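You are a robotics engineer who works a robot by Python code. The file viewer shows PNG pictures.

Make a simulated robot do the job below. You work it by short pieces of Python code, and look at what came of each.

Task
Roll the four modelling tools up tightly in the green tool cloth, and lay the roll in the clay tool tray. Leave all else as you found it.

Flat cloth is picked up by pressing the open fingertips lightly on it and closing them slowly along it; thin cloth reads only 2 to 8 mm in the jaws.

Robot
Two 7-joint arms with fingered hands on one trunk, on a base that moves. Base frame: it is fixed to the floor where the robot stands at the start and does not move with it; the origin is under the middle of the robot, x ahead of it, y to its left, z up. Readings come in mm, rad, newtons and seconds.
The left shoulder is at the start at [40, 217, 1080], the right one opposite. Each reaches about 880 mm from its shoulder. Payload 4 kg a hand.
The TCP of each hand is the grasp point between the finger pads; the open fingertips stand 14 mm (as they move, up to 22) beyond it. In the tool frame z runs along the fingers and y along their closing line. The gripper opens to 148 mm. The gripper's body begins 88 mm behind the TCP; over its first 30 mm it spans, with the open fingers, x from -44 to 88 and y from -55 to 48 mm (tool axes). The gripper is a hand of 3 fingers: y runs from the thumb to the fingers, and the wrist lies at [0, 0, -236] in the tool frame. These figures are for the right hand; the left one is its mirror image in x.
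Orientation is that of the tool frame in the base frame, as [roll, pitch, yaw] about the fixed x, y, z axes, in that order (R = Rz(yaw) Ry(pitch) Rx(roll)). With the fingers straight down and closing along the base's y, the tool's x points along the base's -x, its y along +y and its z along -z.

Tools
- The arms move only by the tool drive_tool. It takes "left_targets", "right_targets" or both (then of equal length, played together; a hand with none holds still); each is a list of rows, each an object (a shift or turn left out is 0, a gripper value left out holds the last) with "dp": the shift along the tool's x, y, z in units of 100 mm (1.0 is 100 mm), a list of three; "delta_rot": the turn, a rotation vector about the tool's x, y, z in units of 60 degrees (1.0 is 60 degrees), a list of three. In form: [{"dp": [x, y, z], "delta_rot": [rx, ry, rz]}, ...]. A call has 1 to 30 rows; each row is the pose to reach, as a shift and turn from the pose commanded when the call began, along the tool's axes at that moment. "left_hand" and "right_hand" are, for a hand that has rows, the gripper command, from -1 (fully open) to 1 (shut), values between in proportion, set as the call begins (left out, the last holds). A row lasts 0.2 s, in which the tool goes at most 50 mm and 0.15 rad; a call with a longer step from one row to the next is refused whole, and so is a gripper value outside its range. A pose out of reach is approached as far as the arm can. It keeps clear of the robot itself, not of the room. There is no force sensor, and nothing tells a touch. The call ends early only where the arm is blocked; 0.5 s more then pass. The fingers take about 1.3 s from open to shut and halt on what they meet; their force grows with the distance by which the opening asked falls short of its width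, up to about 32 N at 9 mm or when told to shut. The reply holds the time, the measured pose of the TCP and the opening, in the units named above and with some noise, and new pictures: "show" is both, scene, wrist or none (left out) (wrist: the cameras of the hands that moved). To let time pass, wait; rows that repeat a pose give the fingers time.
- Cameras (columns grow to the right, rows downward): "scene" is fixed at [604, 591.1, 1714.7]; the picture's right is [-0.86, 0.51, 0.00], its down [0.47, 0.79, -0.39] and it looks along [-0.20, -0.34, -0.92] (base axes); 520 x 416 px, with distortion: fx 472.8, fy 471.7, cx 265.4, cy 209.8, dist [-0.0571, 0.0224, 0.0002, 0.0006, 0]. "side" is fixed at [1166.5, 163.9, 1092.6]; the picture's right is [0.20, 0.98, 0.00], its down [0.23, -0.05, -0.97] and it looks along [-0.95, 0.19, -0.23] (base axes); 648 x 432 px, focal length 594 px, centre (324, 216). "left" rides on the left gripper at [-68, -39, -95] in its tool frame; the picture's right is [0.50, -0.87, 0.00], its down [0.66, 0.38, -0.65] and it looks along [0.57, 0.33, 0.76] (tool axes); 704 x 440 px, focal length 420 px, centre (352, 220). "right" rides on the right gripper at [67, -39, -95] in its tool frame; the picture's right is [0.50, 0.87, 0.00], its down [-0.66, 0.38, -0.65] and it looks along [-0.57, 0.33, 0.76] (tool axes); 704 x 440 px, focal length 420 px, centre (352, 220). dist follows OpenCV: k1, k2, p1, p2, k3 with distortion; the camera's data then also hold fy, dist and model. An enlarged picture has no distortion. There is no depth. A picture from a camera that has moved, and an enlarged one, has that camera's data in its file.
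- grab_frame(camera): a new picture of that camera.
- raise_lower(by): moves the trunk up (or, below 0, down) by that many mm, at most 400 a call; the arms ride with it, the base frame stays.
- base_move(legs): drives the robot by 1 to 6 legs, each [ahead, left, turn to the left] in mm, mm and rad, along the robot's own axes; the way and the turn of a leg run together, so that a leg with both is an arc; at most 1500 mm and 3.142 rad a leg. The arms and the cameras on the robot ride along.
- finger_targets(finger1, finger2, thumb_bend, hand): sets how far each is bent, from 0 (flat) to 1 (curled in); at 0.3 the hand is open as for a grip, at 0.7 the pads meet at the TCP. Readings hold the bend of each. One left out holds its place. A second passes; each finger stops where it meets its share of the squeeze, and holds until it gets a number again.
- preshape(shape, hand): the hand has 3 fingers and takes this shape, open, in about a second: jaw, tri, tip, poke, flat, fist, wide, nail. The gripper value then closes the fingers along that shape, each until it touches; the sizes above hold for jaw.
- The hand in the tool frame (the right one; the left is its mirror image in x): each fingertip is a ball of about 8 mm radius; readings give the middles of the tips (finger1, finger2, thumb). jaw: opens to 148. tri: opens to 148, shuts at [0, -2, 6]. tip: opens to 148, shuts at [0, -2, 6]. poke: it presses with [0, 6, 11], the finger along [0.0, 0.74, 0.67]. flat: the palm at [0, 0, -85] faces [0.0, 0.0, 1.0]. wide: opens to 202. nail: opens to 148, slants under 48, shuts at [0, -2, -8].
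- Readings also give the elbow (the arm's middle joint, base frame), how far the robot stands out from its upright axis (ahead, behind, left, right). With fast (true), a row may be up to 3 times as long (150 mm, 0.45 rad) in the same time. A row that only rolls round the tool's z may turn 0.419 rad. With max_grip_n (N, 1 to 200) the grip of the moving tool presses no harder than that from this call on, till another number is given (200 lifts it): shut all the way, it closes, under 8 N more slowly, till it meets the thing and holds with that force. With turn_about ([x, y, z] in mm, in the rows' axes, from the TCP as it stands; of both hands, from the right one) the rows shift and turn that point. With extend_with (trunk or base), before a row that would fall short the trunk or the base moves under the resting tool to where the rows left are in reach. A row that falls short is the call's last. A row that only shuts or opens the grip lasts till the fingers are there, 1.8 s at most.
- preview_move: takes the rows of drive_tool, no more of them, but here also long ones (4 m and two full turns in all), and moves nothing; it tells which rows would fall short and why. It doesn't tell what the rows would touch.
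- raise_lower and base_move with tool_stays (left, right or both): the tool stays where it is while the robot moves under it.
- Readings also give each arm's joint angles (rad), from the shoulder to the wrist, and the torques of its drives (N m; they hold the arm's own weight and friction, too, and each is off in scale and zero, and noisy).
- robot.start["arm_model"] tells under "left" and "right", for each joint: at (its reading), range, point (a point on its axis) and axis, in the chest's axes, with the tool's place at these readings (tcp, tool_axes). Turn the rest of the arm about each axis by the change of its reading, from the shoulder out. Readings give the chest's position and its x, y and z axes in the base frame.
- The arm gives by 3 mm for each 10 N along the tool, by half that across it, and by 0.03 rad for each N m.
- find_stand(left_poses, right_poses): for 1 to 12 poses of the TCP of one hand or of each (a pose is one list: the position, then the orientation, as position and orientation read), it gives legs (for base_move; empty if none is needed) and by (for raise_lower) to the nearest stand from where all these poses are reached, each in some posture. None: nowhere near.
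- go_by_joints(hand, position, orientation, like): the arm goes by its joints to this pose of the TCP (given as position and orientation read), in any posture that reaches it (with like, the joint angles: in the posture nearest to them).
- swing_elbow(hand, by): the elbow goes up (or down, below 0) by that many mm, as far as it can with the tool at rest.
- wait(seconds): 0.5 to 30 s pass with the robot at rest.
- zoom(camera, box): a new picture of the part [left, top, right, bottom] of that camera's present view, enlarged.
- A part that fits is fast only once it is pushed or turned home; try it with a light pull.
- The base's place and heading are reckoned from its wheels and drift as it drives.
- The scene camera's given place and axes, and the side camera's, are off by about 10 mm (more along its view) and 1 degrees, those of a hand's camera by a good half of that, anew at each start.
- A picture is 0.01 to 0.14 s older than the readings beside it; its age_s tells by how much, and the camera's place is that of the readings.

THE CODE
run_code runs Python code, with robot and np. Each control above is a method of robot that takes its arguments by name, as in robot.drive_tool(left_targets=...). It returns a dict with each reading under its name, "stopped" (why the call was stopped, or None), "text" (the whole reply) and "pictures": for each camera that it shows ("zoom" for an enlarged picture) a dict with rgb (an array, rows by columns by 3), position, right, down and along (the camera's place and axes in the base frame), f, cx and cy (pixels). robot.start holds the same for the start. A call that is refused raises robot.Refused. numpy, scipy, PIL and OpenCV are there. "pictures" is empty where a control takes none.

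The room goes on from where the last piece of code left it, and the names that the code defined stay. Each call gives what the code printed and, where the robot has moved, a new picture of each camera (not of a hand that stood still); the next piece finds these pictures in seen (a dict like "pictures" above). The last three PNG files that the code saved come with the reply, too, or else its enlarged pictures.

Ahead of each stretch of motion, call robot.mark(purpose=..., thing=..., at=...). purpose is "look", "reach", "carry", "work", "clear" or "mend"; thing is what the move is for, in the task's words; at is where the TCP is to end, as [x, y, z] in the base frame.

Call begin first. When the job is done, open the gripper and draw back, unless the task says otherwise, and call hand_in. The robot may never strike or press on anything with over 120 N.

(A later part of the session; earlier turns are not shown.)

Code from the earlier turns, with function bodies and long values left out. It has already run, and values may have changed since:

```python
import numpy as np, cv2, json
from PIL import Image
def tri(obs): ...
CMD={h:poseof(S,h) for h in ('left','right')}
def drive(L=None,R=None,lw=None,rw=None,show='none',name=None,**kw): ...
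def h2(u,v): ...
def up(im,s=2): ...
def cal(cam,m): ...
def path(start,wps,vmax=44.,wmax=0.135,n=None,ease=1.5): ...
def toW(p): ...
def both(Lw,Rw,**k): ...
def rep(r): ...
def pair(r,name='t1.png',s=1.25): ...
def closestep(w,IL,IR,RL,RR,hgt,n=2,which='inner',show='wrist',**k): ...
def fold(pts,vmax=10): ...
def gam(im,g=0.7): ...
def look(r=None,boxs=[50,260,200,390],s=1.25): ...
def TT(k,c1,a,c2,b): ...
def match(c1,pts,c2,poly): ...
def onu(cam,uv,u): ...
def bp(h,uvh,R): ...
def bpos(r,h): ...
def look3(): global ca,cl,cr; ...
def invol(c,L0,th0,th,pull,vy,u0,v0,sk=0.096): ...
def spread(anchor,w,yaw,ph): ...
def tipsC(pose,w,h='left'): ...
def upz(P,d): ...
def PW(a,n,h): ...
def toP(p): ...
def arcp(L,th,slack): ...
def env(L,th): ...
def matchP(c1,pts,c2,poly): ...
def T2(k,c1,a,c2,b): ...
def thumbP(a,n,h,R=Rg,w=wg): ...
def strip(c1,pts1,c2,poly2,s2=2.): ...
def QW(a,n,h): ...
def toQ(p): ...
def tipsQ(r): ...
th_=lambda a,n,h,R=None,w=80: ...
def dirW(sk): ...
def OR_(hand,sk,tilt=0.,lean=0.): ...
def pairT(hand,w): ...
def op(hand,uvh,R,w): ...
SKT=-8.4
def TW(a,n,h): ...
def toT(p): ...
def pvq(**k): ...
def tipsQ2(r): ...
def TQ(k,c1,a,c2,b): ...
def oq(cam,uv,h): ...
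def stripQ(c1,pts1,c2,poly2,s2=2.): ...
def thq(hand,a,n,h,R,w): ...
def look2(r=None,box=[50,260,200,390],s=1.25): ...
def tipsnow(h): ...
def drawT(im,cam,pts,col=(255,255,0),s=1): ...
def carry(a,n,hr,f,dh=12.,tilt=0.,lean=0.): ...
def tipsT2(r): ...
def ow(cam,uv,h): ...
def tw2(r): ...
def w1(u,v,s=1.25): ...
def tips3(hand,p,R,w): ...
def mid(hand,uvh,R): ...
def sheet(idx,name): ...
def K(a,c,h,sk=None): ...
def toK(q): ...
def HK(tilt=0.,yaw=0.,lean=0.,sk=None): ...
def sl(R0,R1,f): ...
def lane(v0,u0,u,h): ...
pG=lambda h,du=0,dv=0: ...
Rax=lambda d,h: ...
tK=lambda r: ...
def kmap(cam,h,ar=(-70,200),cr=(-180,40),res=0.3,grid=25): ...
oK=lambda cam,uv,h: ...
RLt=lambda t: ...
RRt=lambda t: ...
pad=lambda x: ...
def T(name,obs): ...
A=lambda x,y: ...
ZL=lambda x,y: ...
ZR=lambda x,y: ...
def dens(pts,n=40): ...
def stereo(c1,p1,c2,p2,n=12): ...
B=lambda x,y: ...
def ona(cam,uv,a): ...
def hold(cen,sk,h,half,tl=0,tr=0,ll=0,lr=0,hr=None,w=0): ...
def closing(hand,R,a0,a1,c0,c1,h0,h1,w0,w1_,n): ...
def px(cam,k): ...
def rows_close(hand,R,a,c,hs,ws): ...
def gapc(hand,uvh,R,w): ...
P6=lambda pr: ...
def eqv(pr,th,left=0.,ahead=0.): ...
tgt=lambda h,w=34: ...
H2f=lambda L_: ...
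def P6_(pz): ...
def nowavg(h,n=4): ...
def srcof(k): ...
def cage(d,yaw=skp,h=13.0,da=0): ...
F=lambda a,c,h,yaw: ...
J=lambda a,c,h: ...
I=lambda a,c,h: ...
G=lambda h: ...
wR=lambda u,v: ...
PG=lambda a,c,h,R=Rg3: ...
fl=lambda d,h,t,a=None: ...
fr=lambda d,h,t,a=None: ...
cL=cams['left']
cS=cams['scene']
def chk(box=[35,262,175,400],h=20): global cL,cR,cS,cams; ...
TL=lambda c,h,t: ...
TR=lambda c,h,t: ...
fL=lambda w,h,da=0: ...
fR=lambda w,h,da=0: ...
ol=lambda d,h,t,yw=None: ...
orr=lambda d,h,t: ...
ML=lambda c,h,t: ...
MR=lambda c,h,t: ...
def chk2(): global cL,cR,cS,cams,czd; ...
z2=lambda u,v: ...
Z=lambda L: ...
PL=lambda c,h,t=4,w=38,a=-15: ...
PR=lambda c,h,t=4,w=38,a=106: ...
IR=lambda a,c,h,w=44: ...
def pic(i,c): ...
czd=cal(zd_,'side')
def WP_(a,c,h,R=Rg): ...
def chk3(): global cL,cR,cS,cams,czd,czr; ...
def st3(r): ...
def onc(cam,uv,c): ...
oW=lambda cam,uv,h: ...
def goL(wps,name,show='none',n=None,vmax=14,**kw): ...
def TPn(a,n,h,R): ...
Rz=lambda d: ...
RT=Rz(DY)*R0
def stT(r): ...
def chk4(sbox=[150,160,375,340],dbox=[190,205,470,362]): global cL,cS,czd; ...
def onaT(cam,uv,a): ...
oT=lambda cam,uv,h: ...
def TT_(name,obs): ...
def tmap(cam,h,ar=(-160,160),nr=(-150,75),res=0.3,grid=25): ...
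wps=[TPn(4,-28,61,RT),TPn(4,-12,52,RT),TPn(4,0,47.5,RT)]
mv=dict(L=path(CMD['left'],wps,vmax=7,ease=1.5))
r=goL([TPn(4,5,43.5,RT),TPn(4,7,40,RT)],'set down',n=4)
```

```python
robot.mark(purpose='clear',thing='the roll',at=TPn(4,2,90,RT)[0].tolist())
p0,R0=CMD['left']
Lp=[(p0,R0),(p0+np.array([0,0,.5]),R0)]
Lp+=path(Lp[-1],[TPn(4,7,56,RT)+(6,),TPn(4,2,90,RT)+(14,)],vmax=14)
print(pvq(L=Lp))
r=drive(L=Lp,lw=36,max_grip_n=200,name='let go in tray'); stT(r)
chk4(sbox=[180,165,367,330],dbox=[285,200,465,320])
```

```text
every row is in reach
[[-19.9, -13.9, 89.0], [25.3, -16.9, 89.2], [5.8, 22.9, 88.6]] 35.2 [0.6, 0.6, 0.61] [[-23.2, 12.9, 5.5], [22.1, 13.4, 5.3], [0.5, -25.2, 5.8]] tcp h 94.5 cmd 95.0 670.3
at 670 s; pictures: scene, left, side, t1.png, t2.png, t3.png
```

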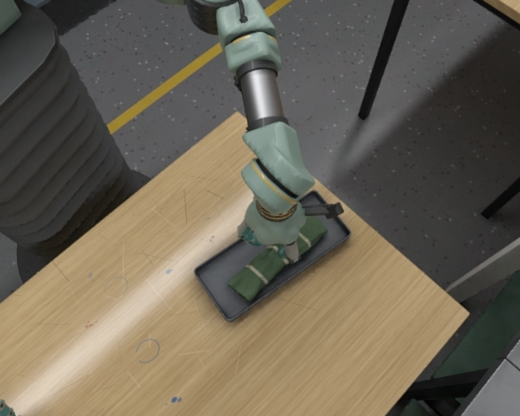

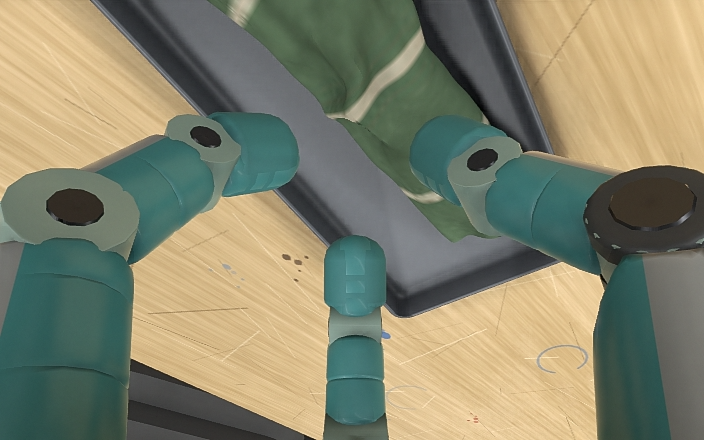

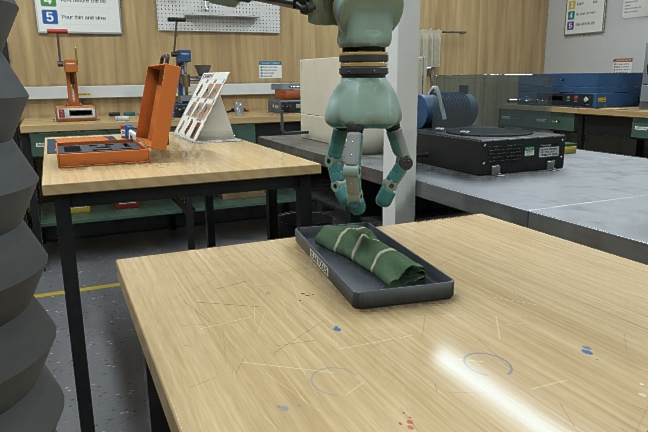

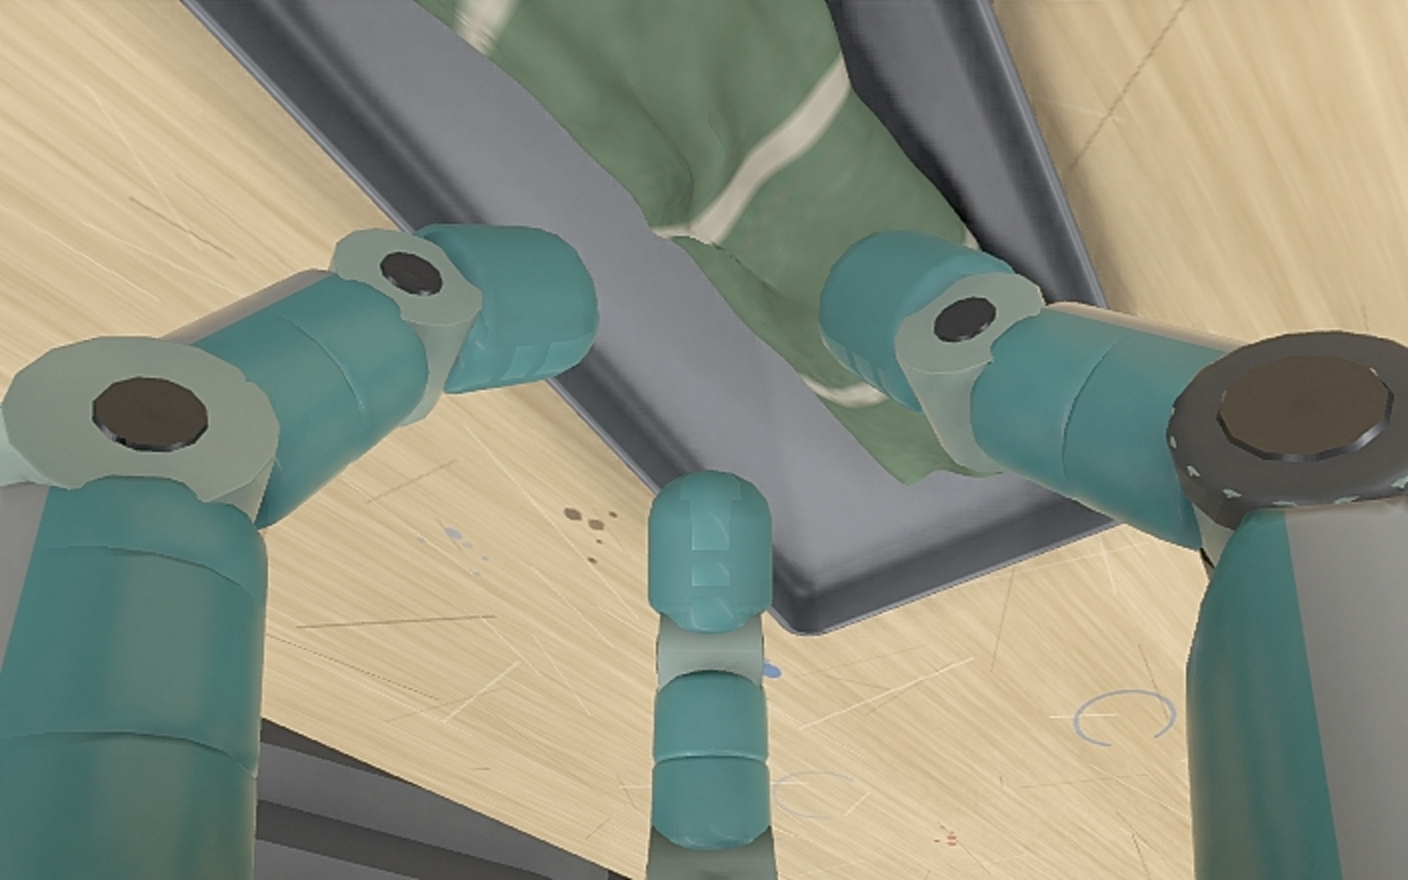

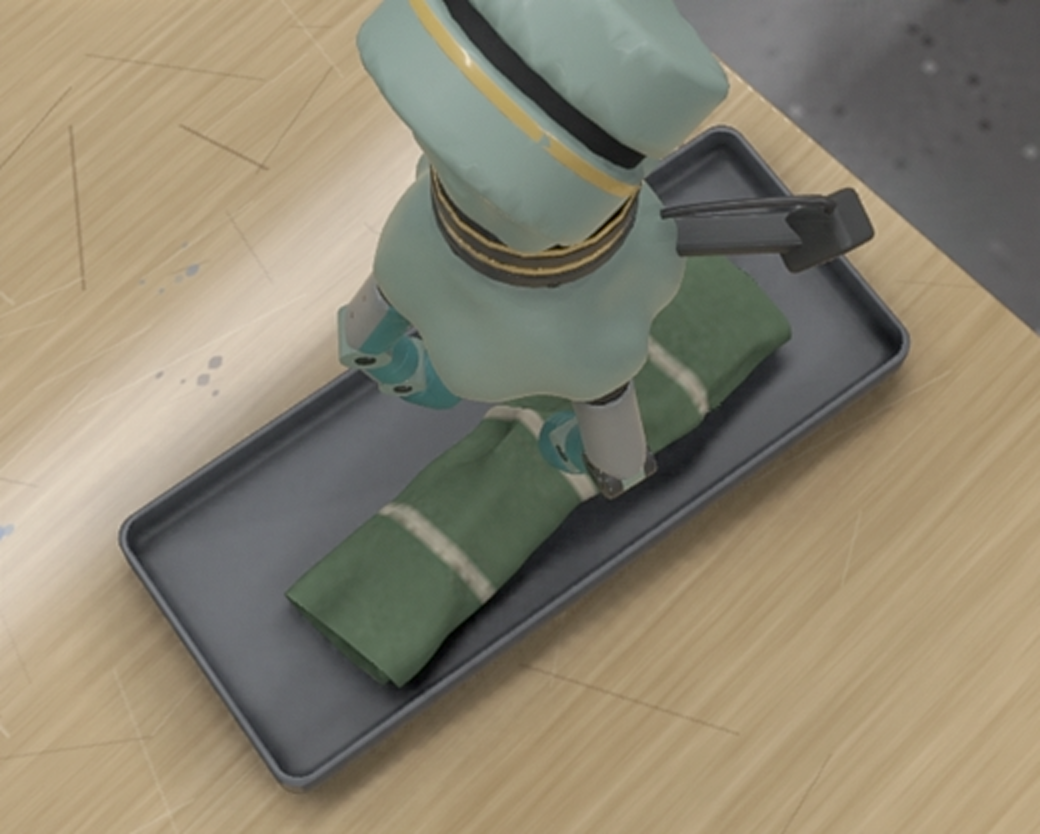

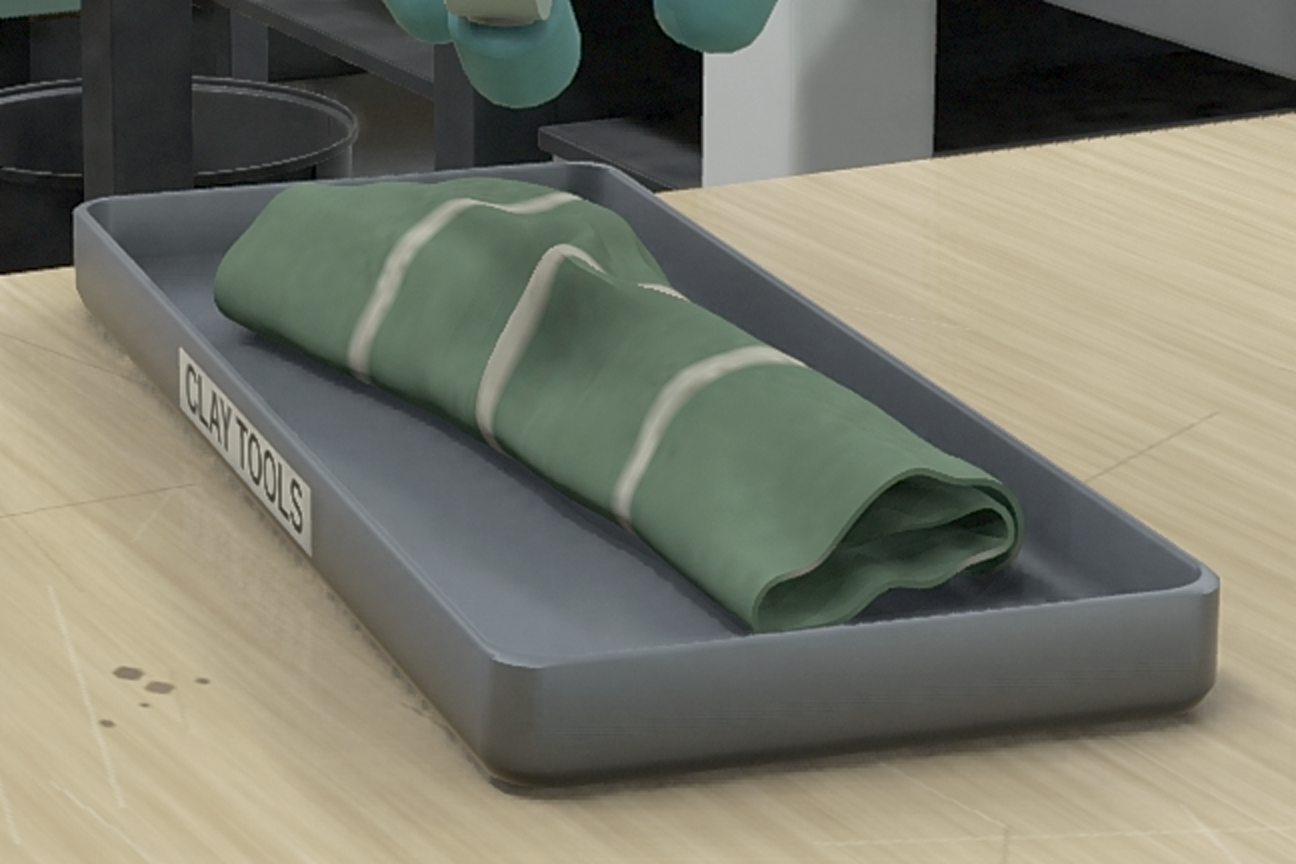

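```python
def stereoT(c1,p1,c2,p2,n=12):
    P2=dens(p2,200); out=[]
    for q in dens(p1,n):
        best=min(((tri([(c1,q),(c2,x)])) for x in P2),key=lambda t:t[1][0])
        out.append(toT(toW(best[0])).round(1).tolist()+[round(float(best[1][0]),1)])
    print(out)
print('right stripe'); stereoT(czd,Z([(625,522),(625,490),(642,455),(662,410),(700,372),(750,354),(803,362)]),cS,[h2(*p) for p in [(385,510),(405,512),(435,538),(465,565),(488,595)]],n=10)
print('mid stripe'); stereoT(czd,Z([(495,445),(487,405),(500,355),(530,300),(548,258),(565,247),(600,268)]),cL,Z([(655,230),(690,230),(715,222),(745,180),(790,140),(825,105),(845,70)]),n=10)
print('left stripe'); stereoT(czd,Z([(362,378),(362,340),(390,275),(420,232),(462,203),(520,207),(575,197)]),cS,[h2(*p) for p in [(650,348),(680,372),(695,390),(705,412)]],n=10)
print('end',[onaT(czd,z2(*uv),100).tolist() for uv in [(755,610),(790,572),(830,555),(870,490),(910,470),(995,480),(1020,530),(990,568),(920,588),(870,600),(840,625),(790,630)]])
zd2=robot.zoom(camera='side',box=[378,250,438,290])['pictures']['zoom']; czd2=cal(zd2,'side')
Image.fromarray(up(gam(zd2['rgb'],.4),2)).save('t3.png')
Image.fromarray(tmap(cS,18,ar=(-150,150),nr=(-70,70),res=0.22)).save('t2.png')
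Image.fromarray(tmap(cL,18,ar=(-150,150),nr=(-70,70),res=0.22)).save('t1.png')
```

```text
right stripe
[[52.9, -8.3, 9.9, 0.0], [57.1, -9.6, 16.8, 0.2], [57.1, -7.5, 21.6, 0.0], [56.0, -4.8, 26.0, 0.0], [54.3, -1.8, 30.1, 0.0], [53.4, 2.5, 33.3, 0.0], [52.9, 7.2, 35.8, 0.0], [51.8, 12.9, 36.9, 0.0], [50.3, 19.1, 35.8, 0.0], [48.6, 25.4, 34.0, 0.0]]
mid stripe
[[9.2, -17.1, 11.2, 0.0], [6.4, -17.2, 15.7, 0.0], [4.3, -16.2, 20.3, 0.0], [2.8, -14.2, 25.0, 0.0], [1.9, -11.5, 29.3, 0.1], [1.1, -8.7, 33.7, 0.1], [0.1, -6.1, 38.1, 0.1], [-0.7, -3.3, 42.4, 0.0], [0.1, 1.0, 42.9, 0.0], [-0.9, 6.3, 39.4, 0.0]]
left stripe
[[-69.4, -12.9, -1.1, 5.8], [-67.8, -12.2, 6.3, 6.9], [-65.7, -10.2, 13.6, 6.8], [-63.6, -8.1, 20.8, 6.5], [-61.3, -5.5, 27.5, 5.5], [-59.0, -2.5, 33.3, 4.0], [-56.7, 0.8, 37.8, 1.7], [-56.9, 6.5, 37.4, 0.0], [-59.1, 14.5, 36.7, 0.0], [-59.4, 22.0, 37.4, 0.0]]
end [[100.0, -3.4, 9.7], [100.0, 2.5, 15.5], [100.0, 9.4, 17.6], [100.0, 16.1, 27.9], [100.0, 22.9, 30.6], [100.0, 37.8, 27.5], [100.0, 42.5, 18.5], [100.0, 37.4, 12.6], [100.0, 25.1, 10.4], [100.0, 16.5, 9.3], [100.0, 11.3, 5.6], [100.0, 2.7, 5.7]]
at 670 s; pictures: t3.png, t2.png, t1.png
```

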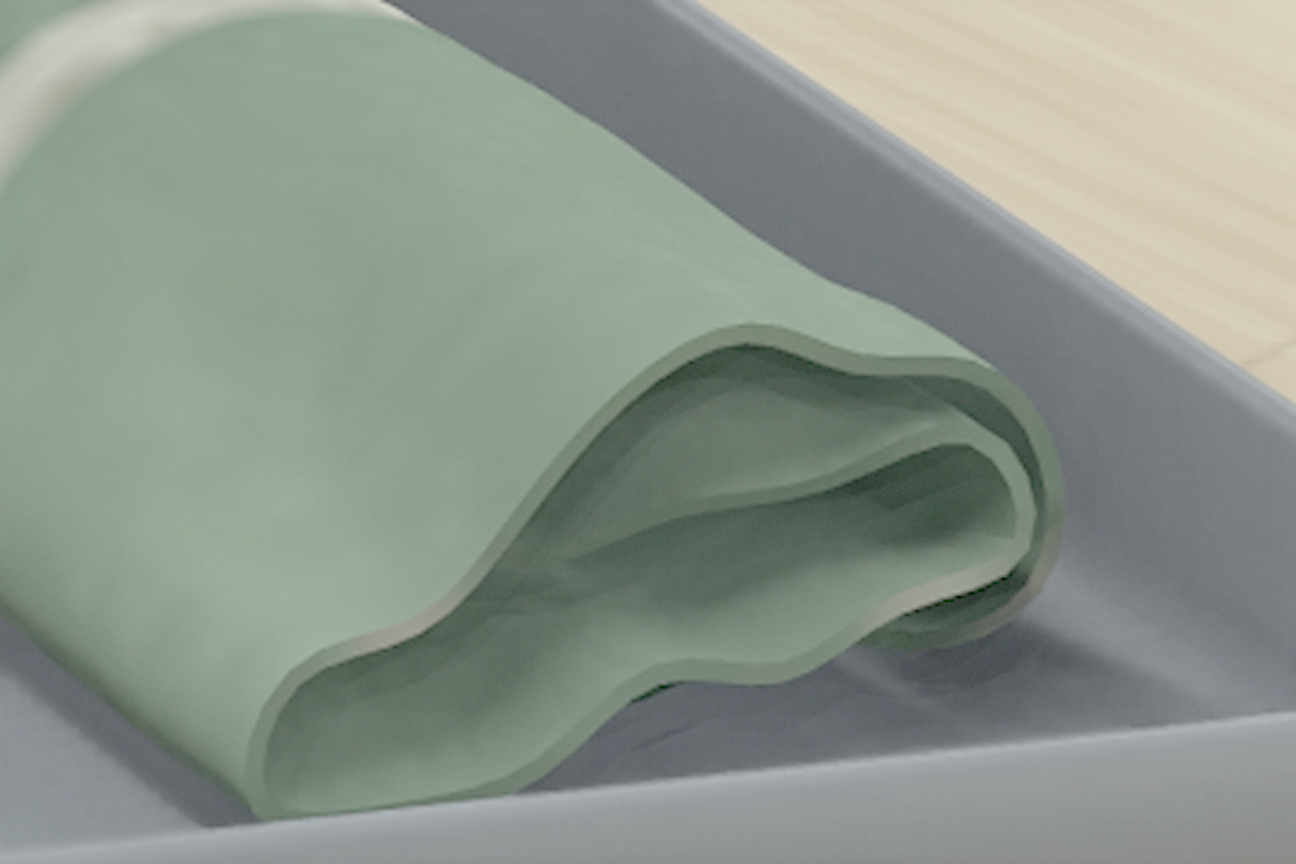

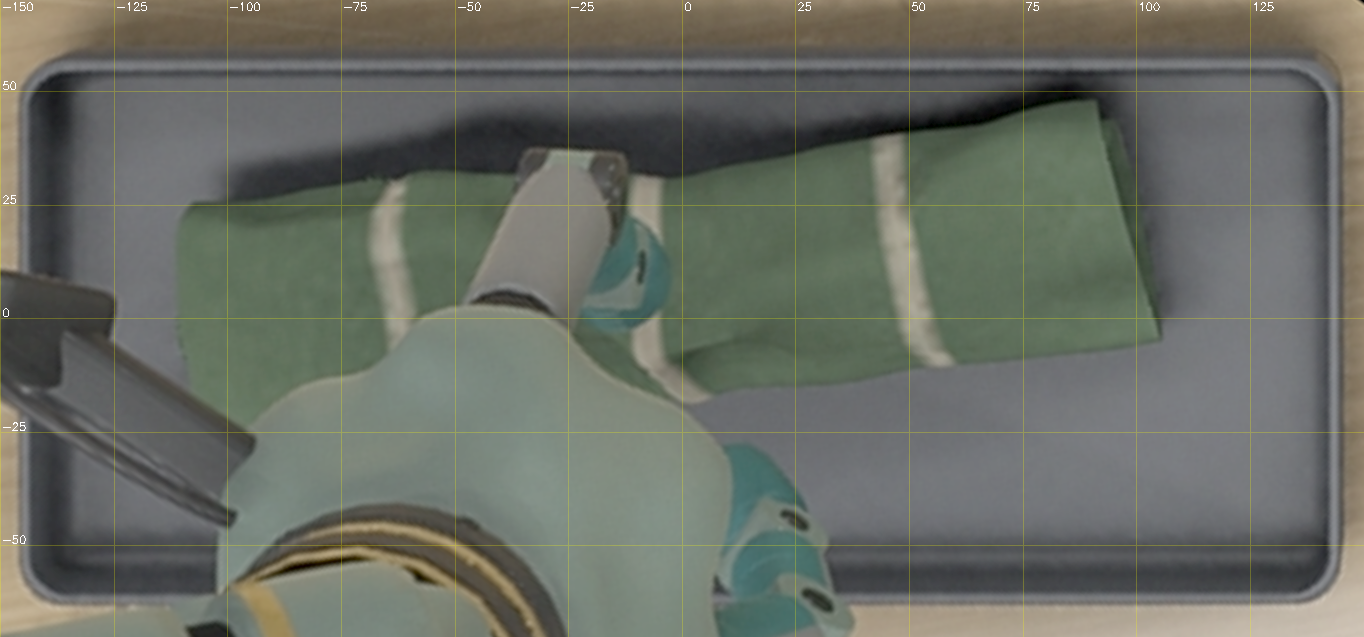

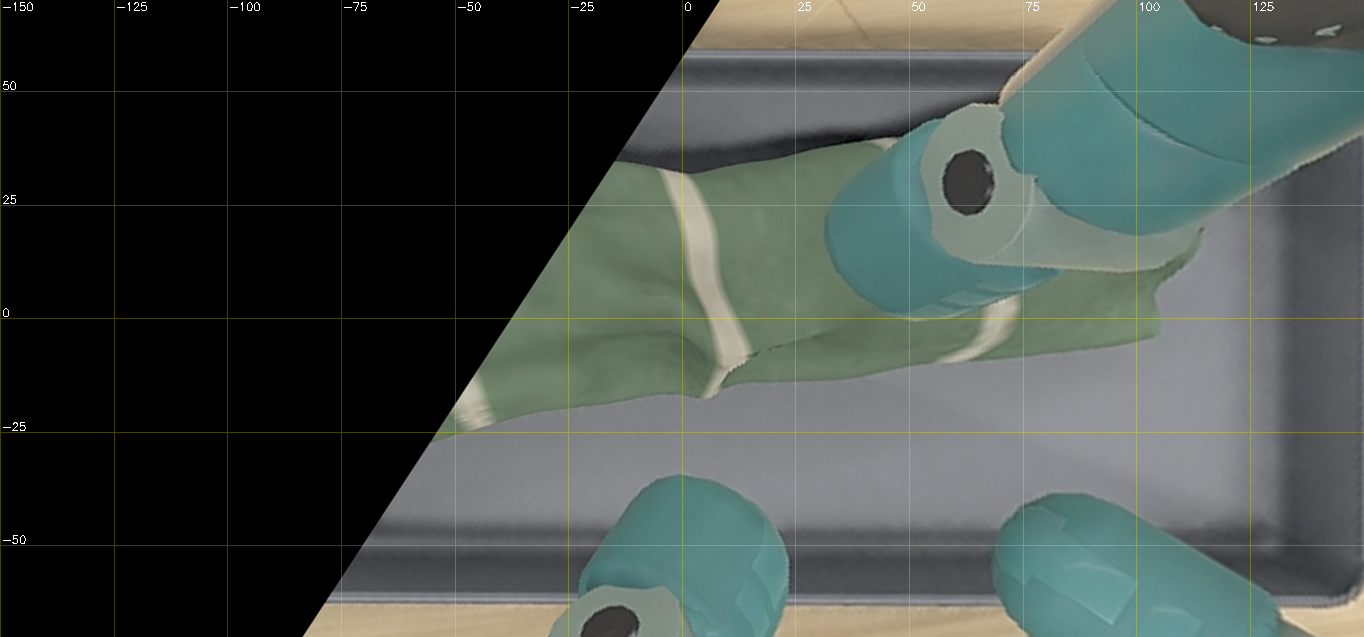

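```python
print([[onaT(czd,z2(*uv),a).tolist() for a in (-108,-100)] for uv in [(216,290),(225,315),(250,228),(290,184),(400,182),(480,177)]])
print([onaT(czd,z2(*uv),a).tolist() for uv,a in [((352,360),-55),((480,410),5),((617,505),55),((640,245),-58),((590,200),-58)]])
zd2=robot.zoom(camera='side',box=[305,212,395,272])['pictures']['zoom']; czd2=cal(zd2,'side')
Image.fromarray(up(gam(zd2['rgb'],.5),2)).save('t3.png')
zs=robot.zoom(camera='scene',box=[275,195,362,265])['pictures']['zoom']; czs=cal(zs,'scene')
Image.fromarray(up(gam(zs['rgb'],.55),2)).save('t2.png')
zs=robot.zoom(camera='scene',box=[212,245,299,315])['pictures']['zoom']
Image.fromarray(up(gam(zs['rgb'],.5),2)).save('t1.png')
```

```text
[[[-108.0, -38.0, 10.8], [-100.0, -40.1, 13.1]], [[-108.0, -36.2, 5.4], [-100.0, -38.3, 7.7]], [[-108.0, -30.7, 23.2], [-100.0, -32.9, 25.4]], [[-108.0, -22.2, 31.8], [-100.0, -24.4, 33.9]], [[-108.0, 1.2, 30.4], [-100.0, -1.3, 32.5]], [[-108.0, 18.4, 30.2], [-100.0, 15.8, 32.3]]]
[[-55.0, -24.8, 9.7], [5.0, -18.5, 16.6], [55.0, -10.5, 13.8], [-58.0, 35.0, 27.0], [-58.0, 24.6, 36.9]]
at 670 s; pictures: t3.png, t2.png, t1.png
```

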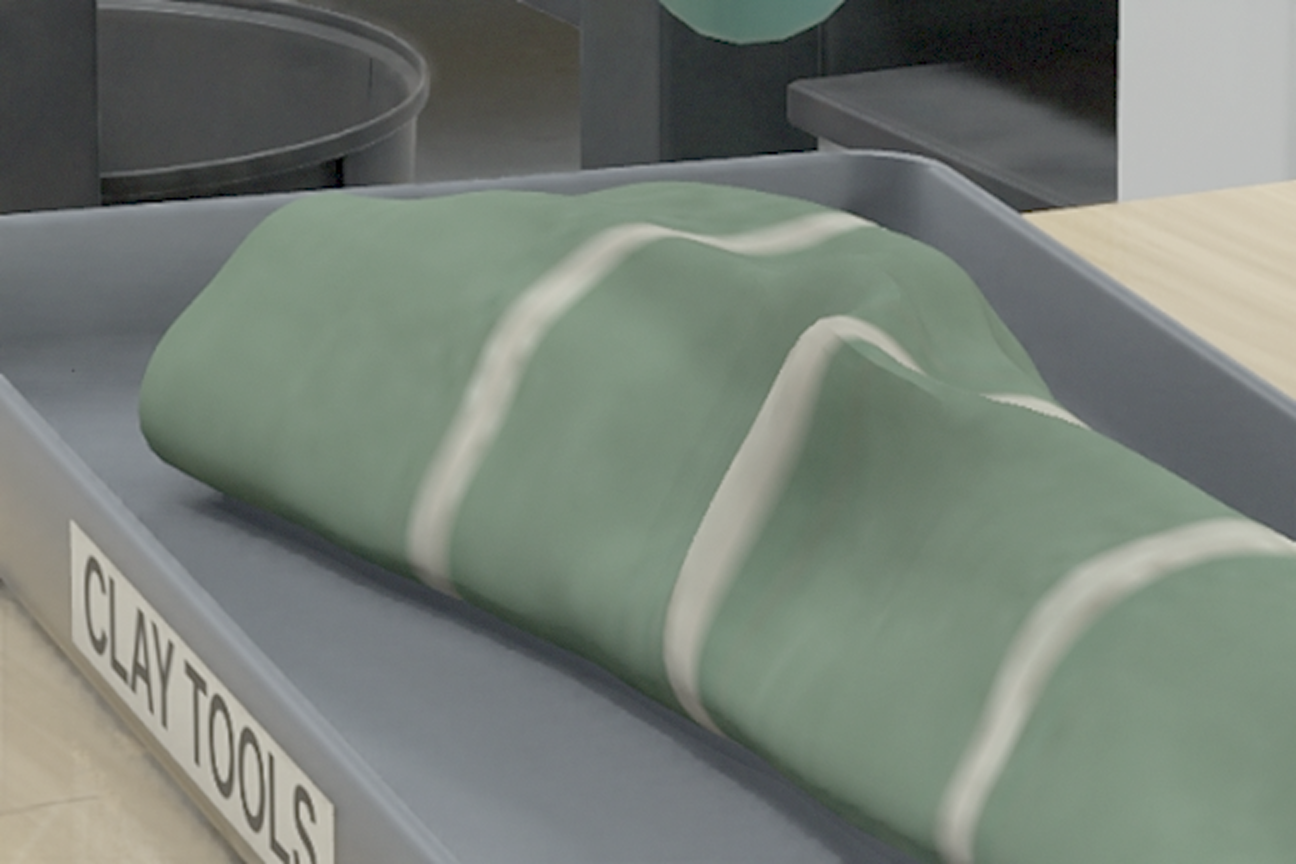

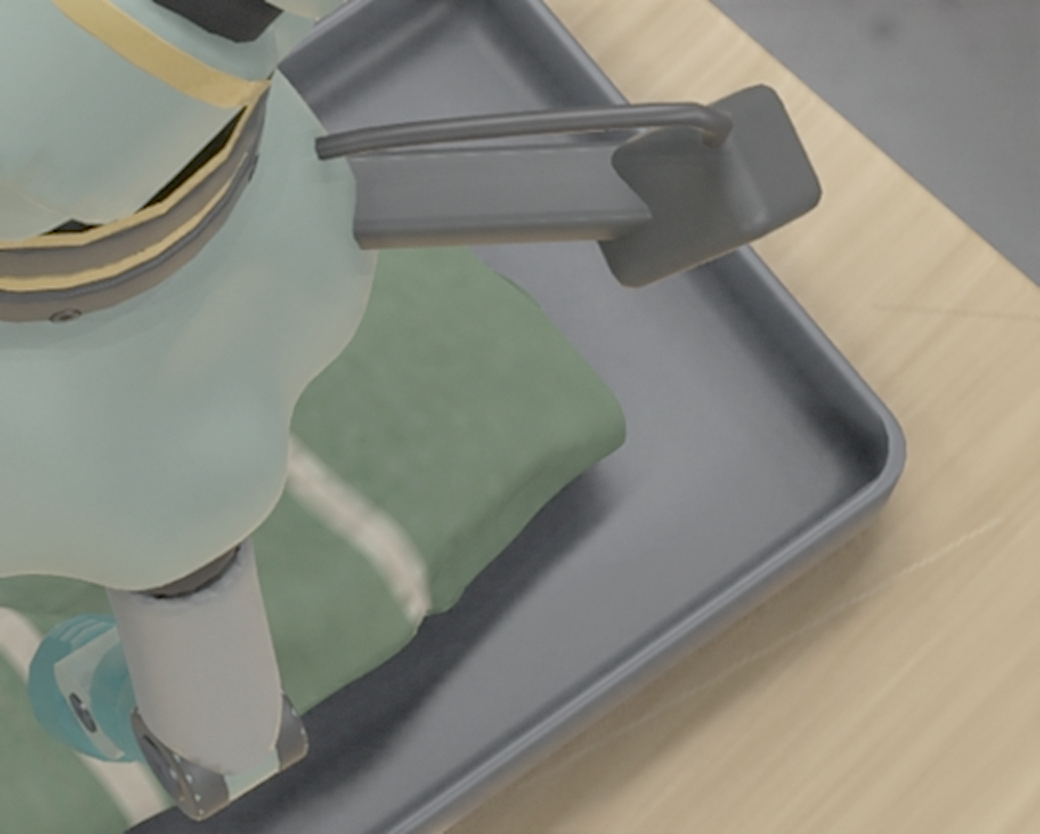

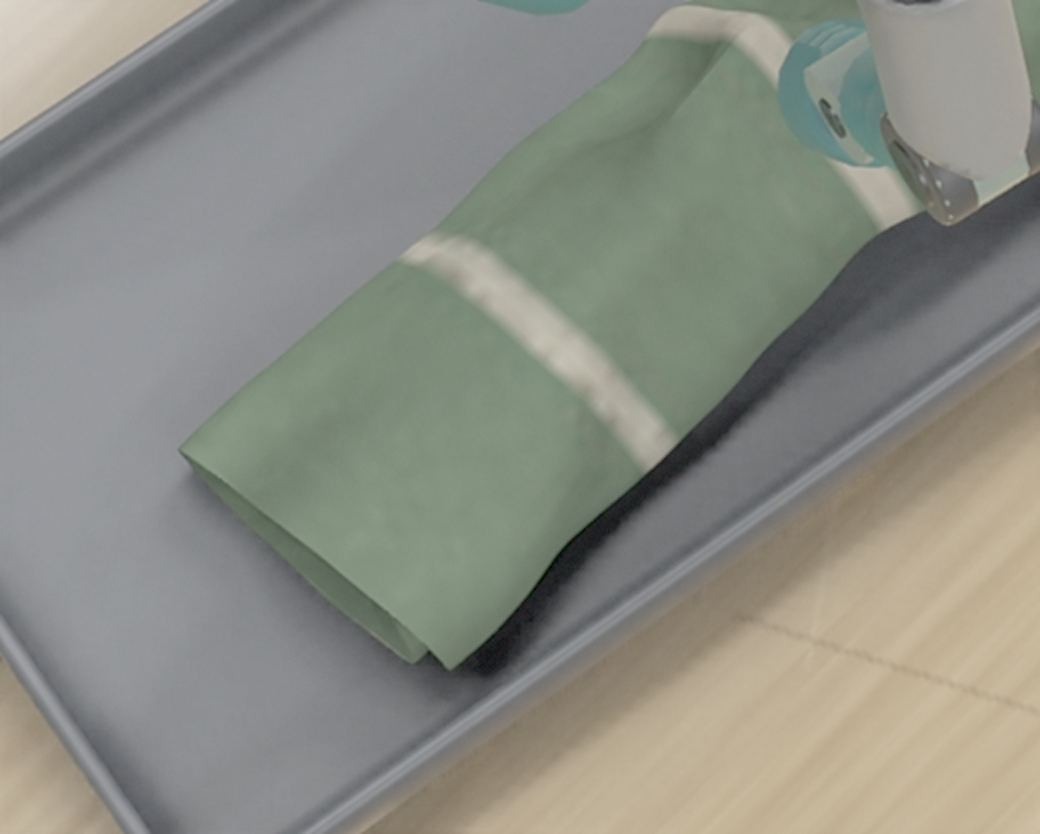

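```python
pL0,RL0_=CMD['left']; pR0,RR0_=CMD['right']
tL=TPn(10,-135,165,RT); tR=(pR0+np.array([0,0,120.])-50*dirW(90),RR0_)
mv=both([(pL0+np.array([0,0,35.])-22*dirW(SKT+90),RL0_),tL],[(pR0+np.array([0,0,45.])-8*dirW(90),RR0_),tR],vmax=28)
print(len(mv['L']),pvq(**mv))
robot.mark(purpose='clear',thing='the roll in the clay tool tray',at=tL[0].tolist())
r=drive(**mv,lw=148,rw=148,max_grip_n=200,name='draw back'); stT(r); print(r['right_grip_width'])
chk4(sbox=[185,175,365,325],dbox=[285,200,465,320])
Image.fromarray(tmap(cS,18,ar=(-150,150),nr=(-70,70),res=0.22)).save('t1.png')
```

```text
8 every row is in reach
[[-62.2, -176.6, 165.6], [79.3, -185.9, 165.8], [15.3, -58.2, 165.8]] 147.5 [0.3, 0.3, 0.3] [[-71.3, 40.5, 6.2], [70.5, 42.0, 6.0], [-0.4, -82.0, 5.8]] tcp h 171.8 cmd 170.0 672.5 
148.1
at 672 s; pictures: scene, right, left, side, t2.png, t3.png, t1.png
```

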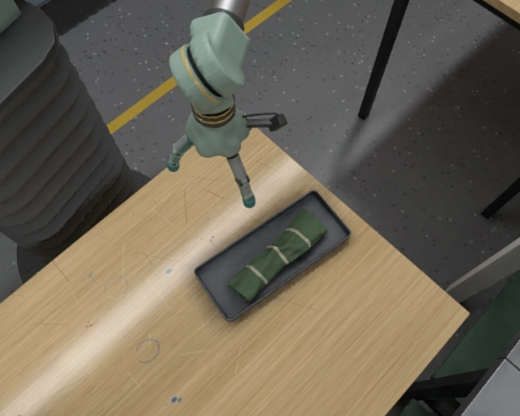

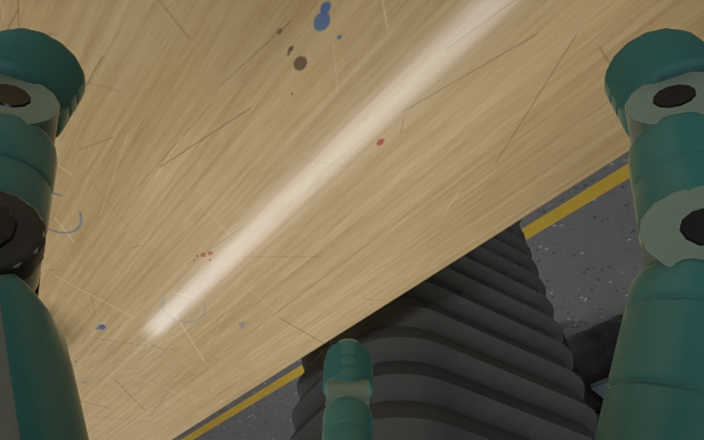

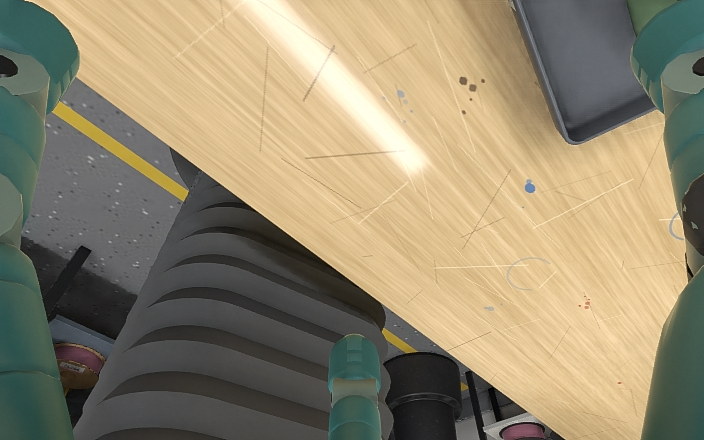

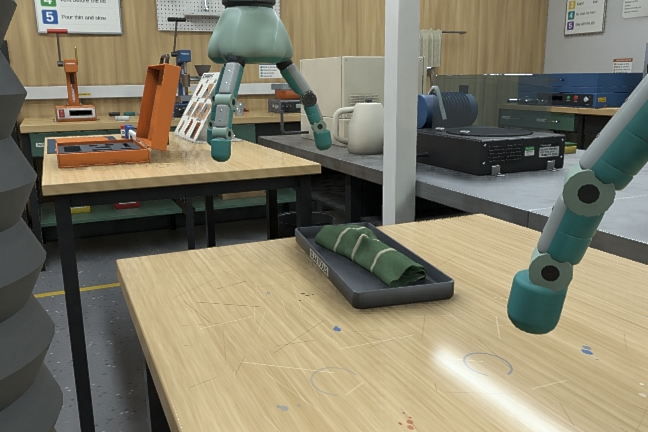

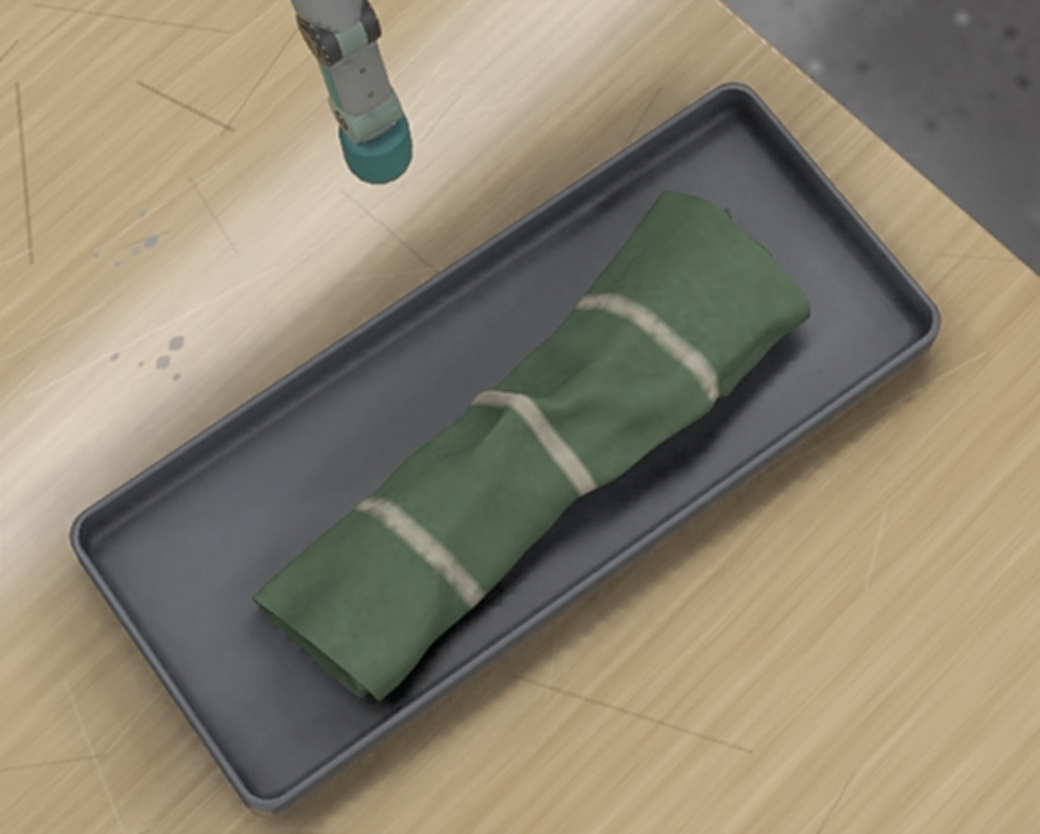

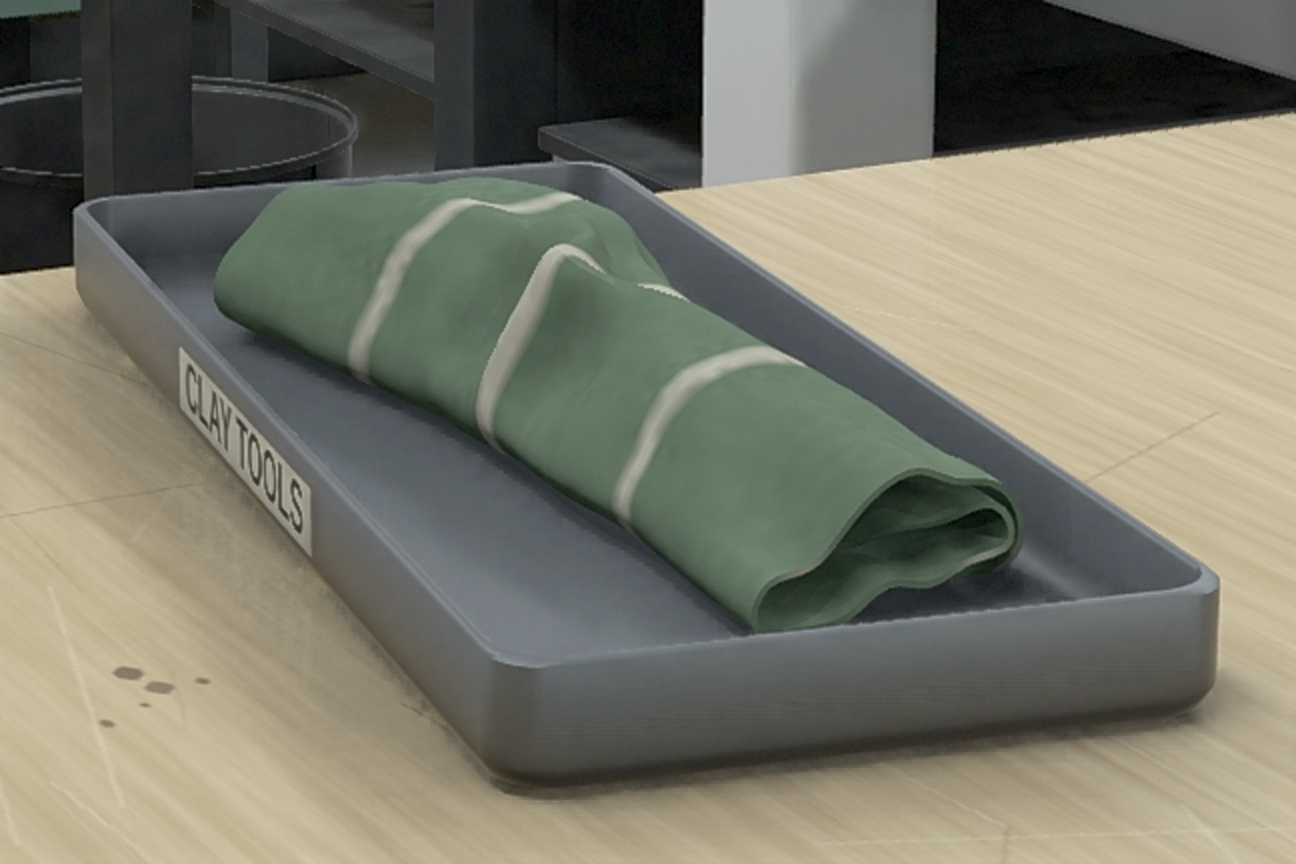

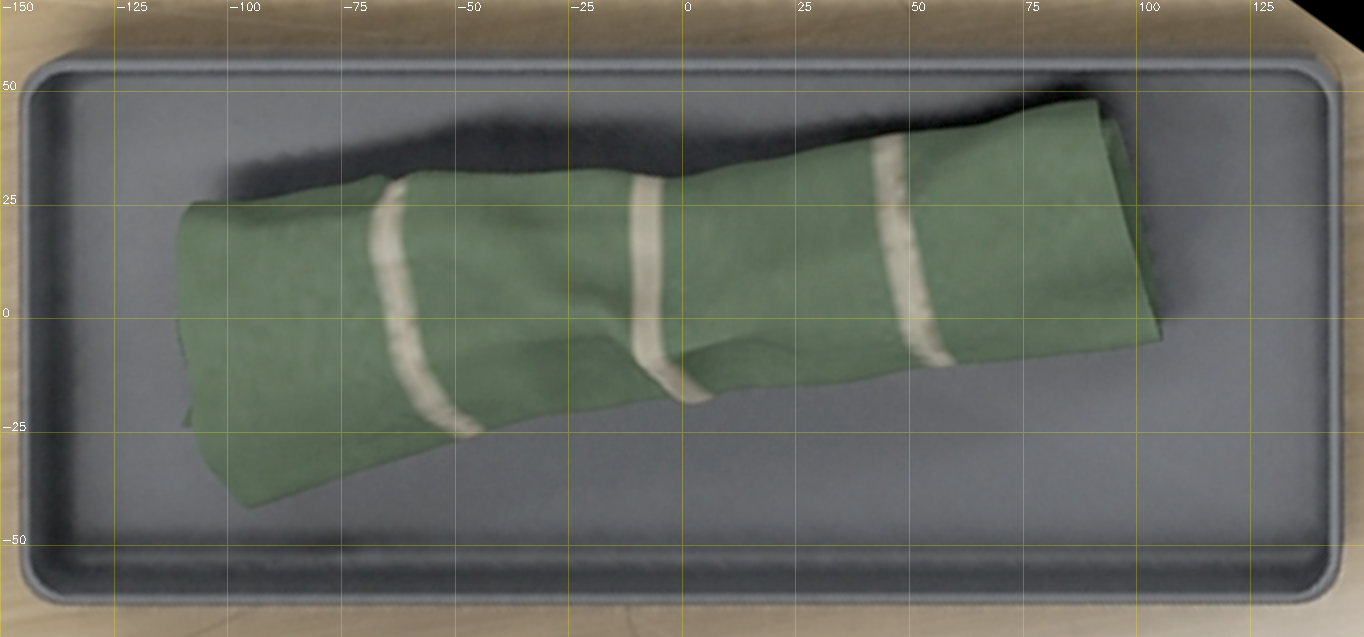

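```python
from PIL import Image
r1 = robot.grab_frame(camera="scene")
r2 = robot.grab_frame(camera="side")
a = r1["pictures"]["scene"]["rgb"]; b = r2["pictures"]["side"]["rgb"]
Image.fromarray(a).resize((1040,832), Image.LANCZOS).save("final_scene.png")
Image.fromarray(b).resize((1296,864), Image.LANCZOS).save("final_side.png")
print(r2["text"][:1500])
```

```text
taken
at 672 s; pictures: final_scene.png, final_side.png
```

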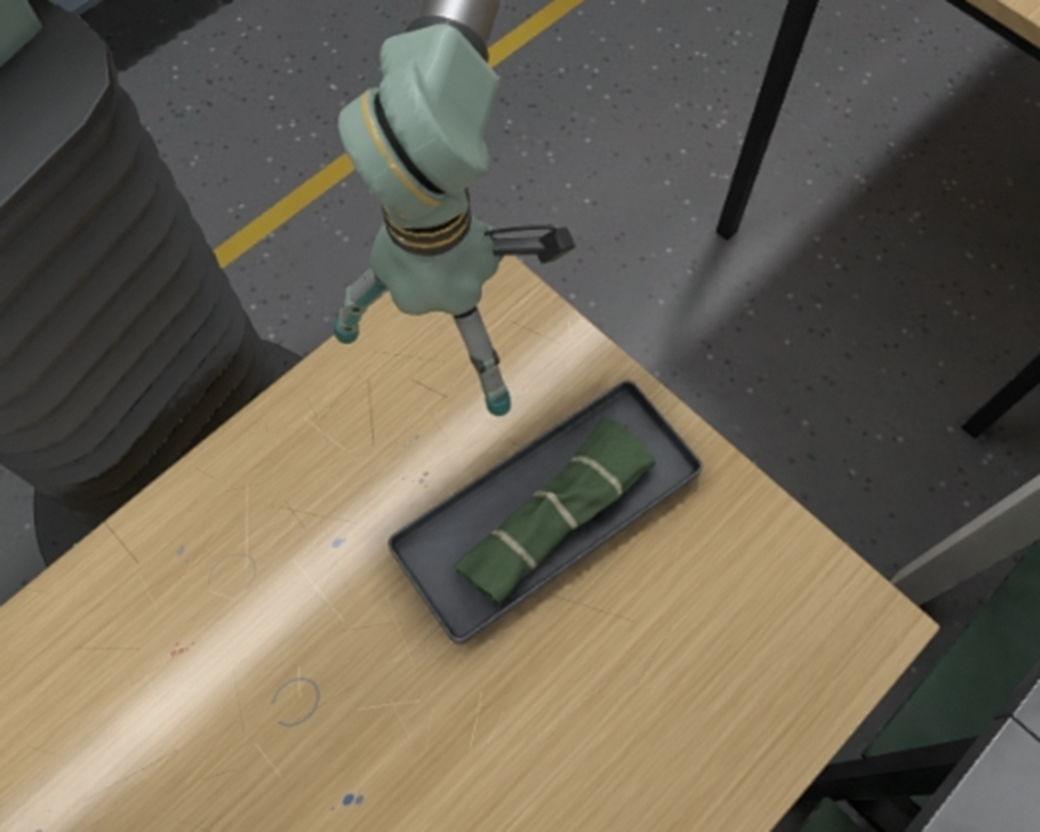

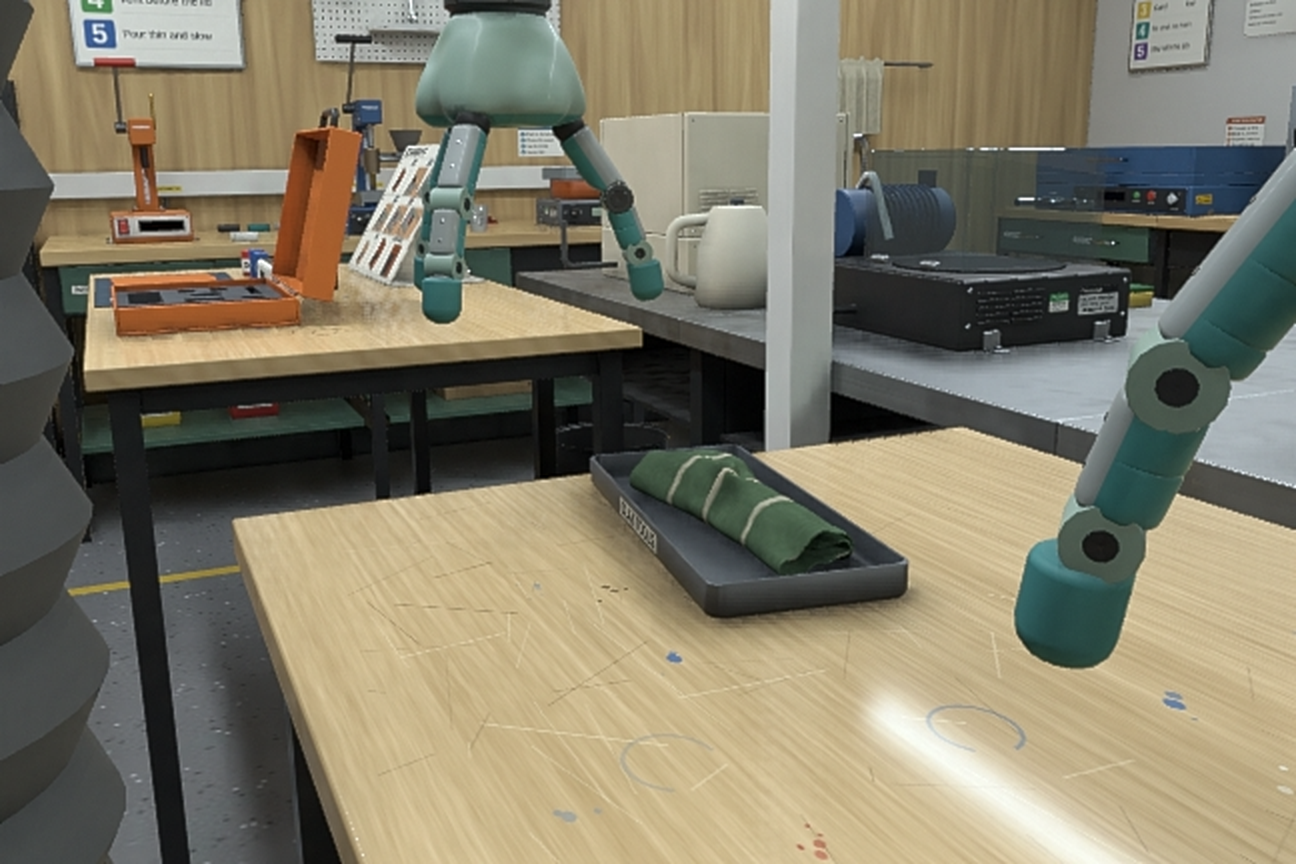

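Request:
hand_in()

```text
Handed in.
```

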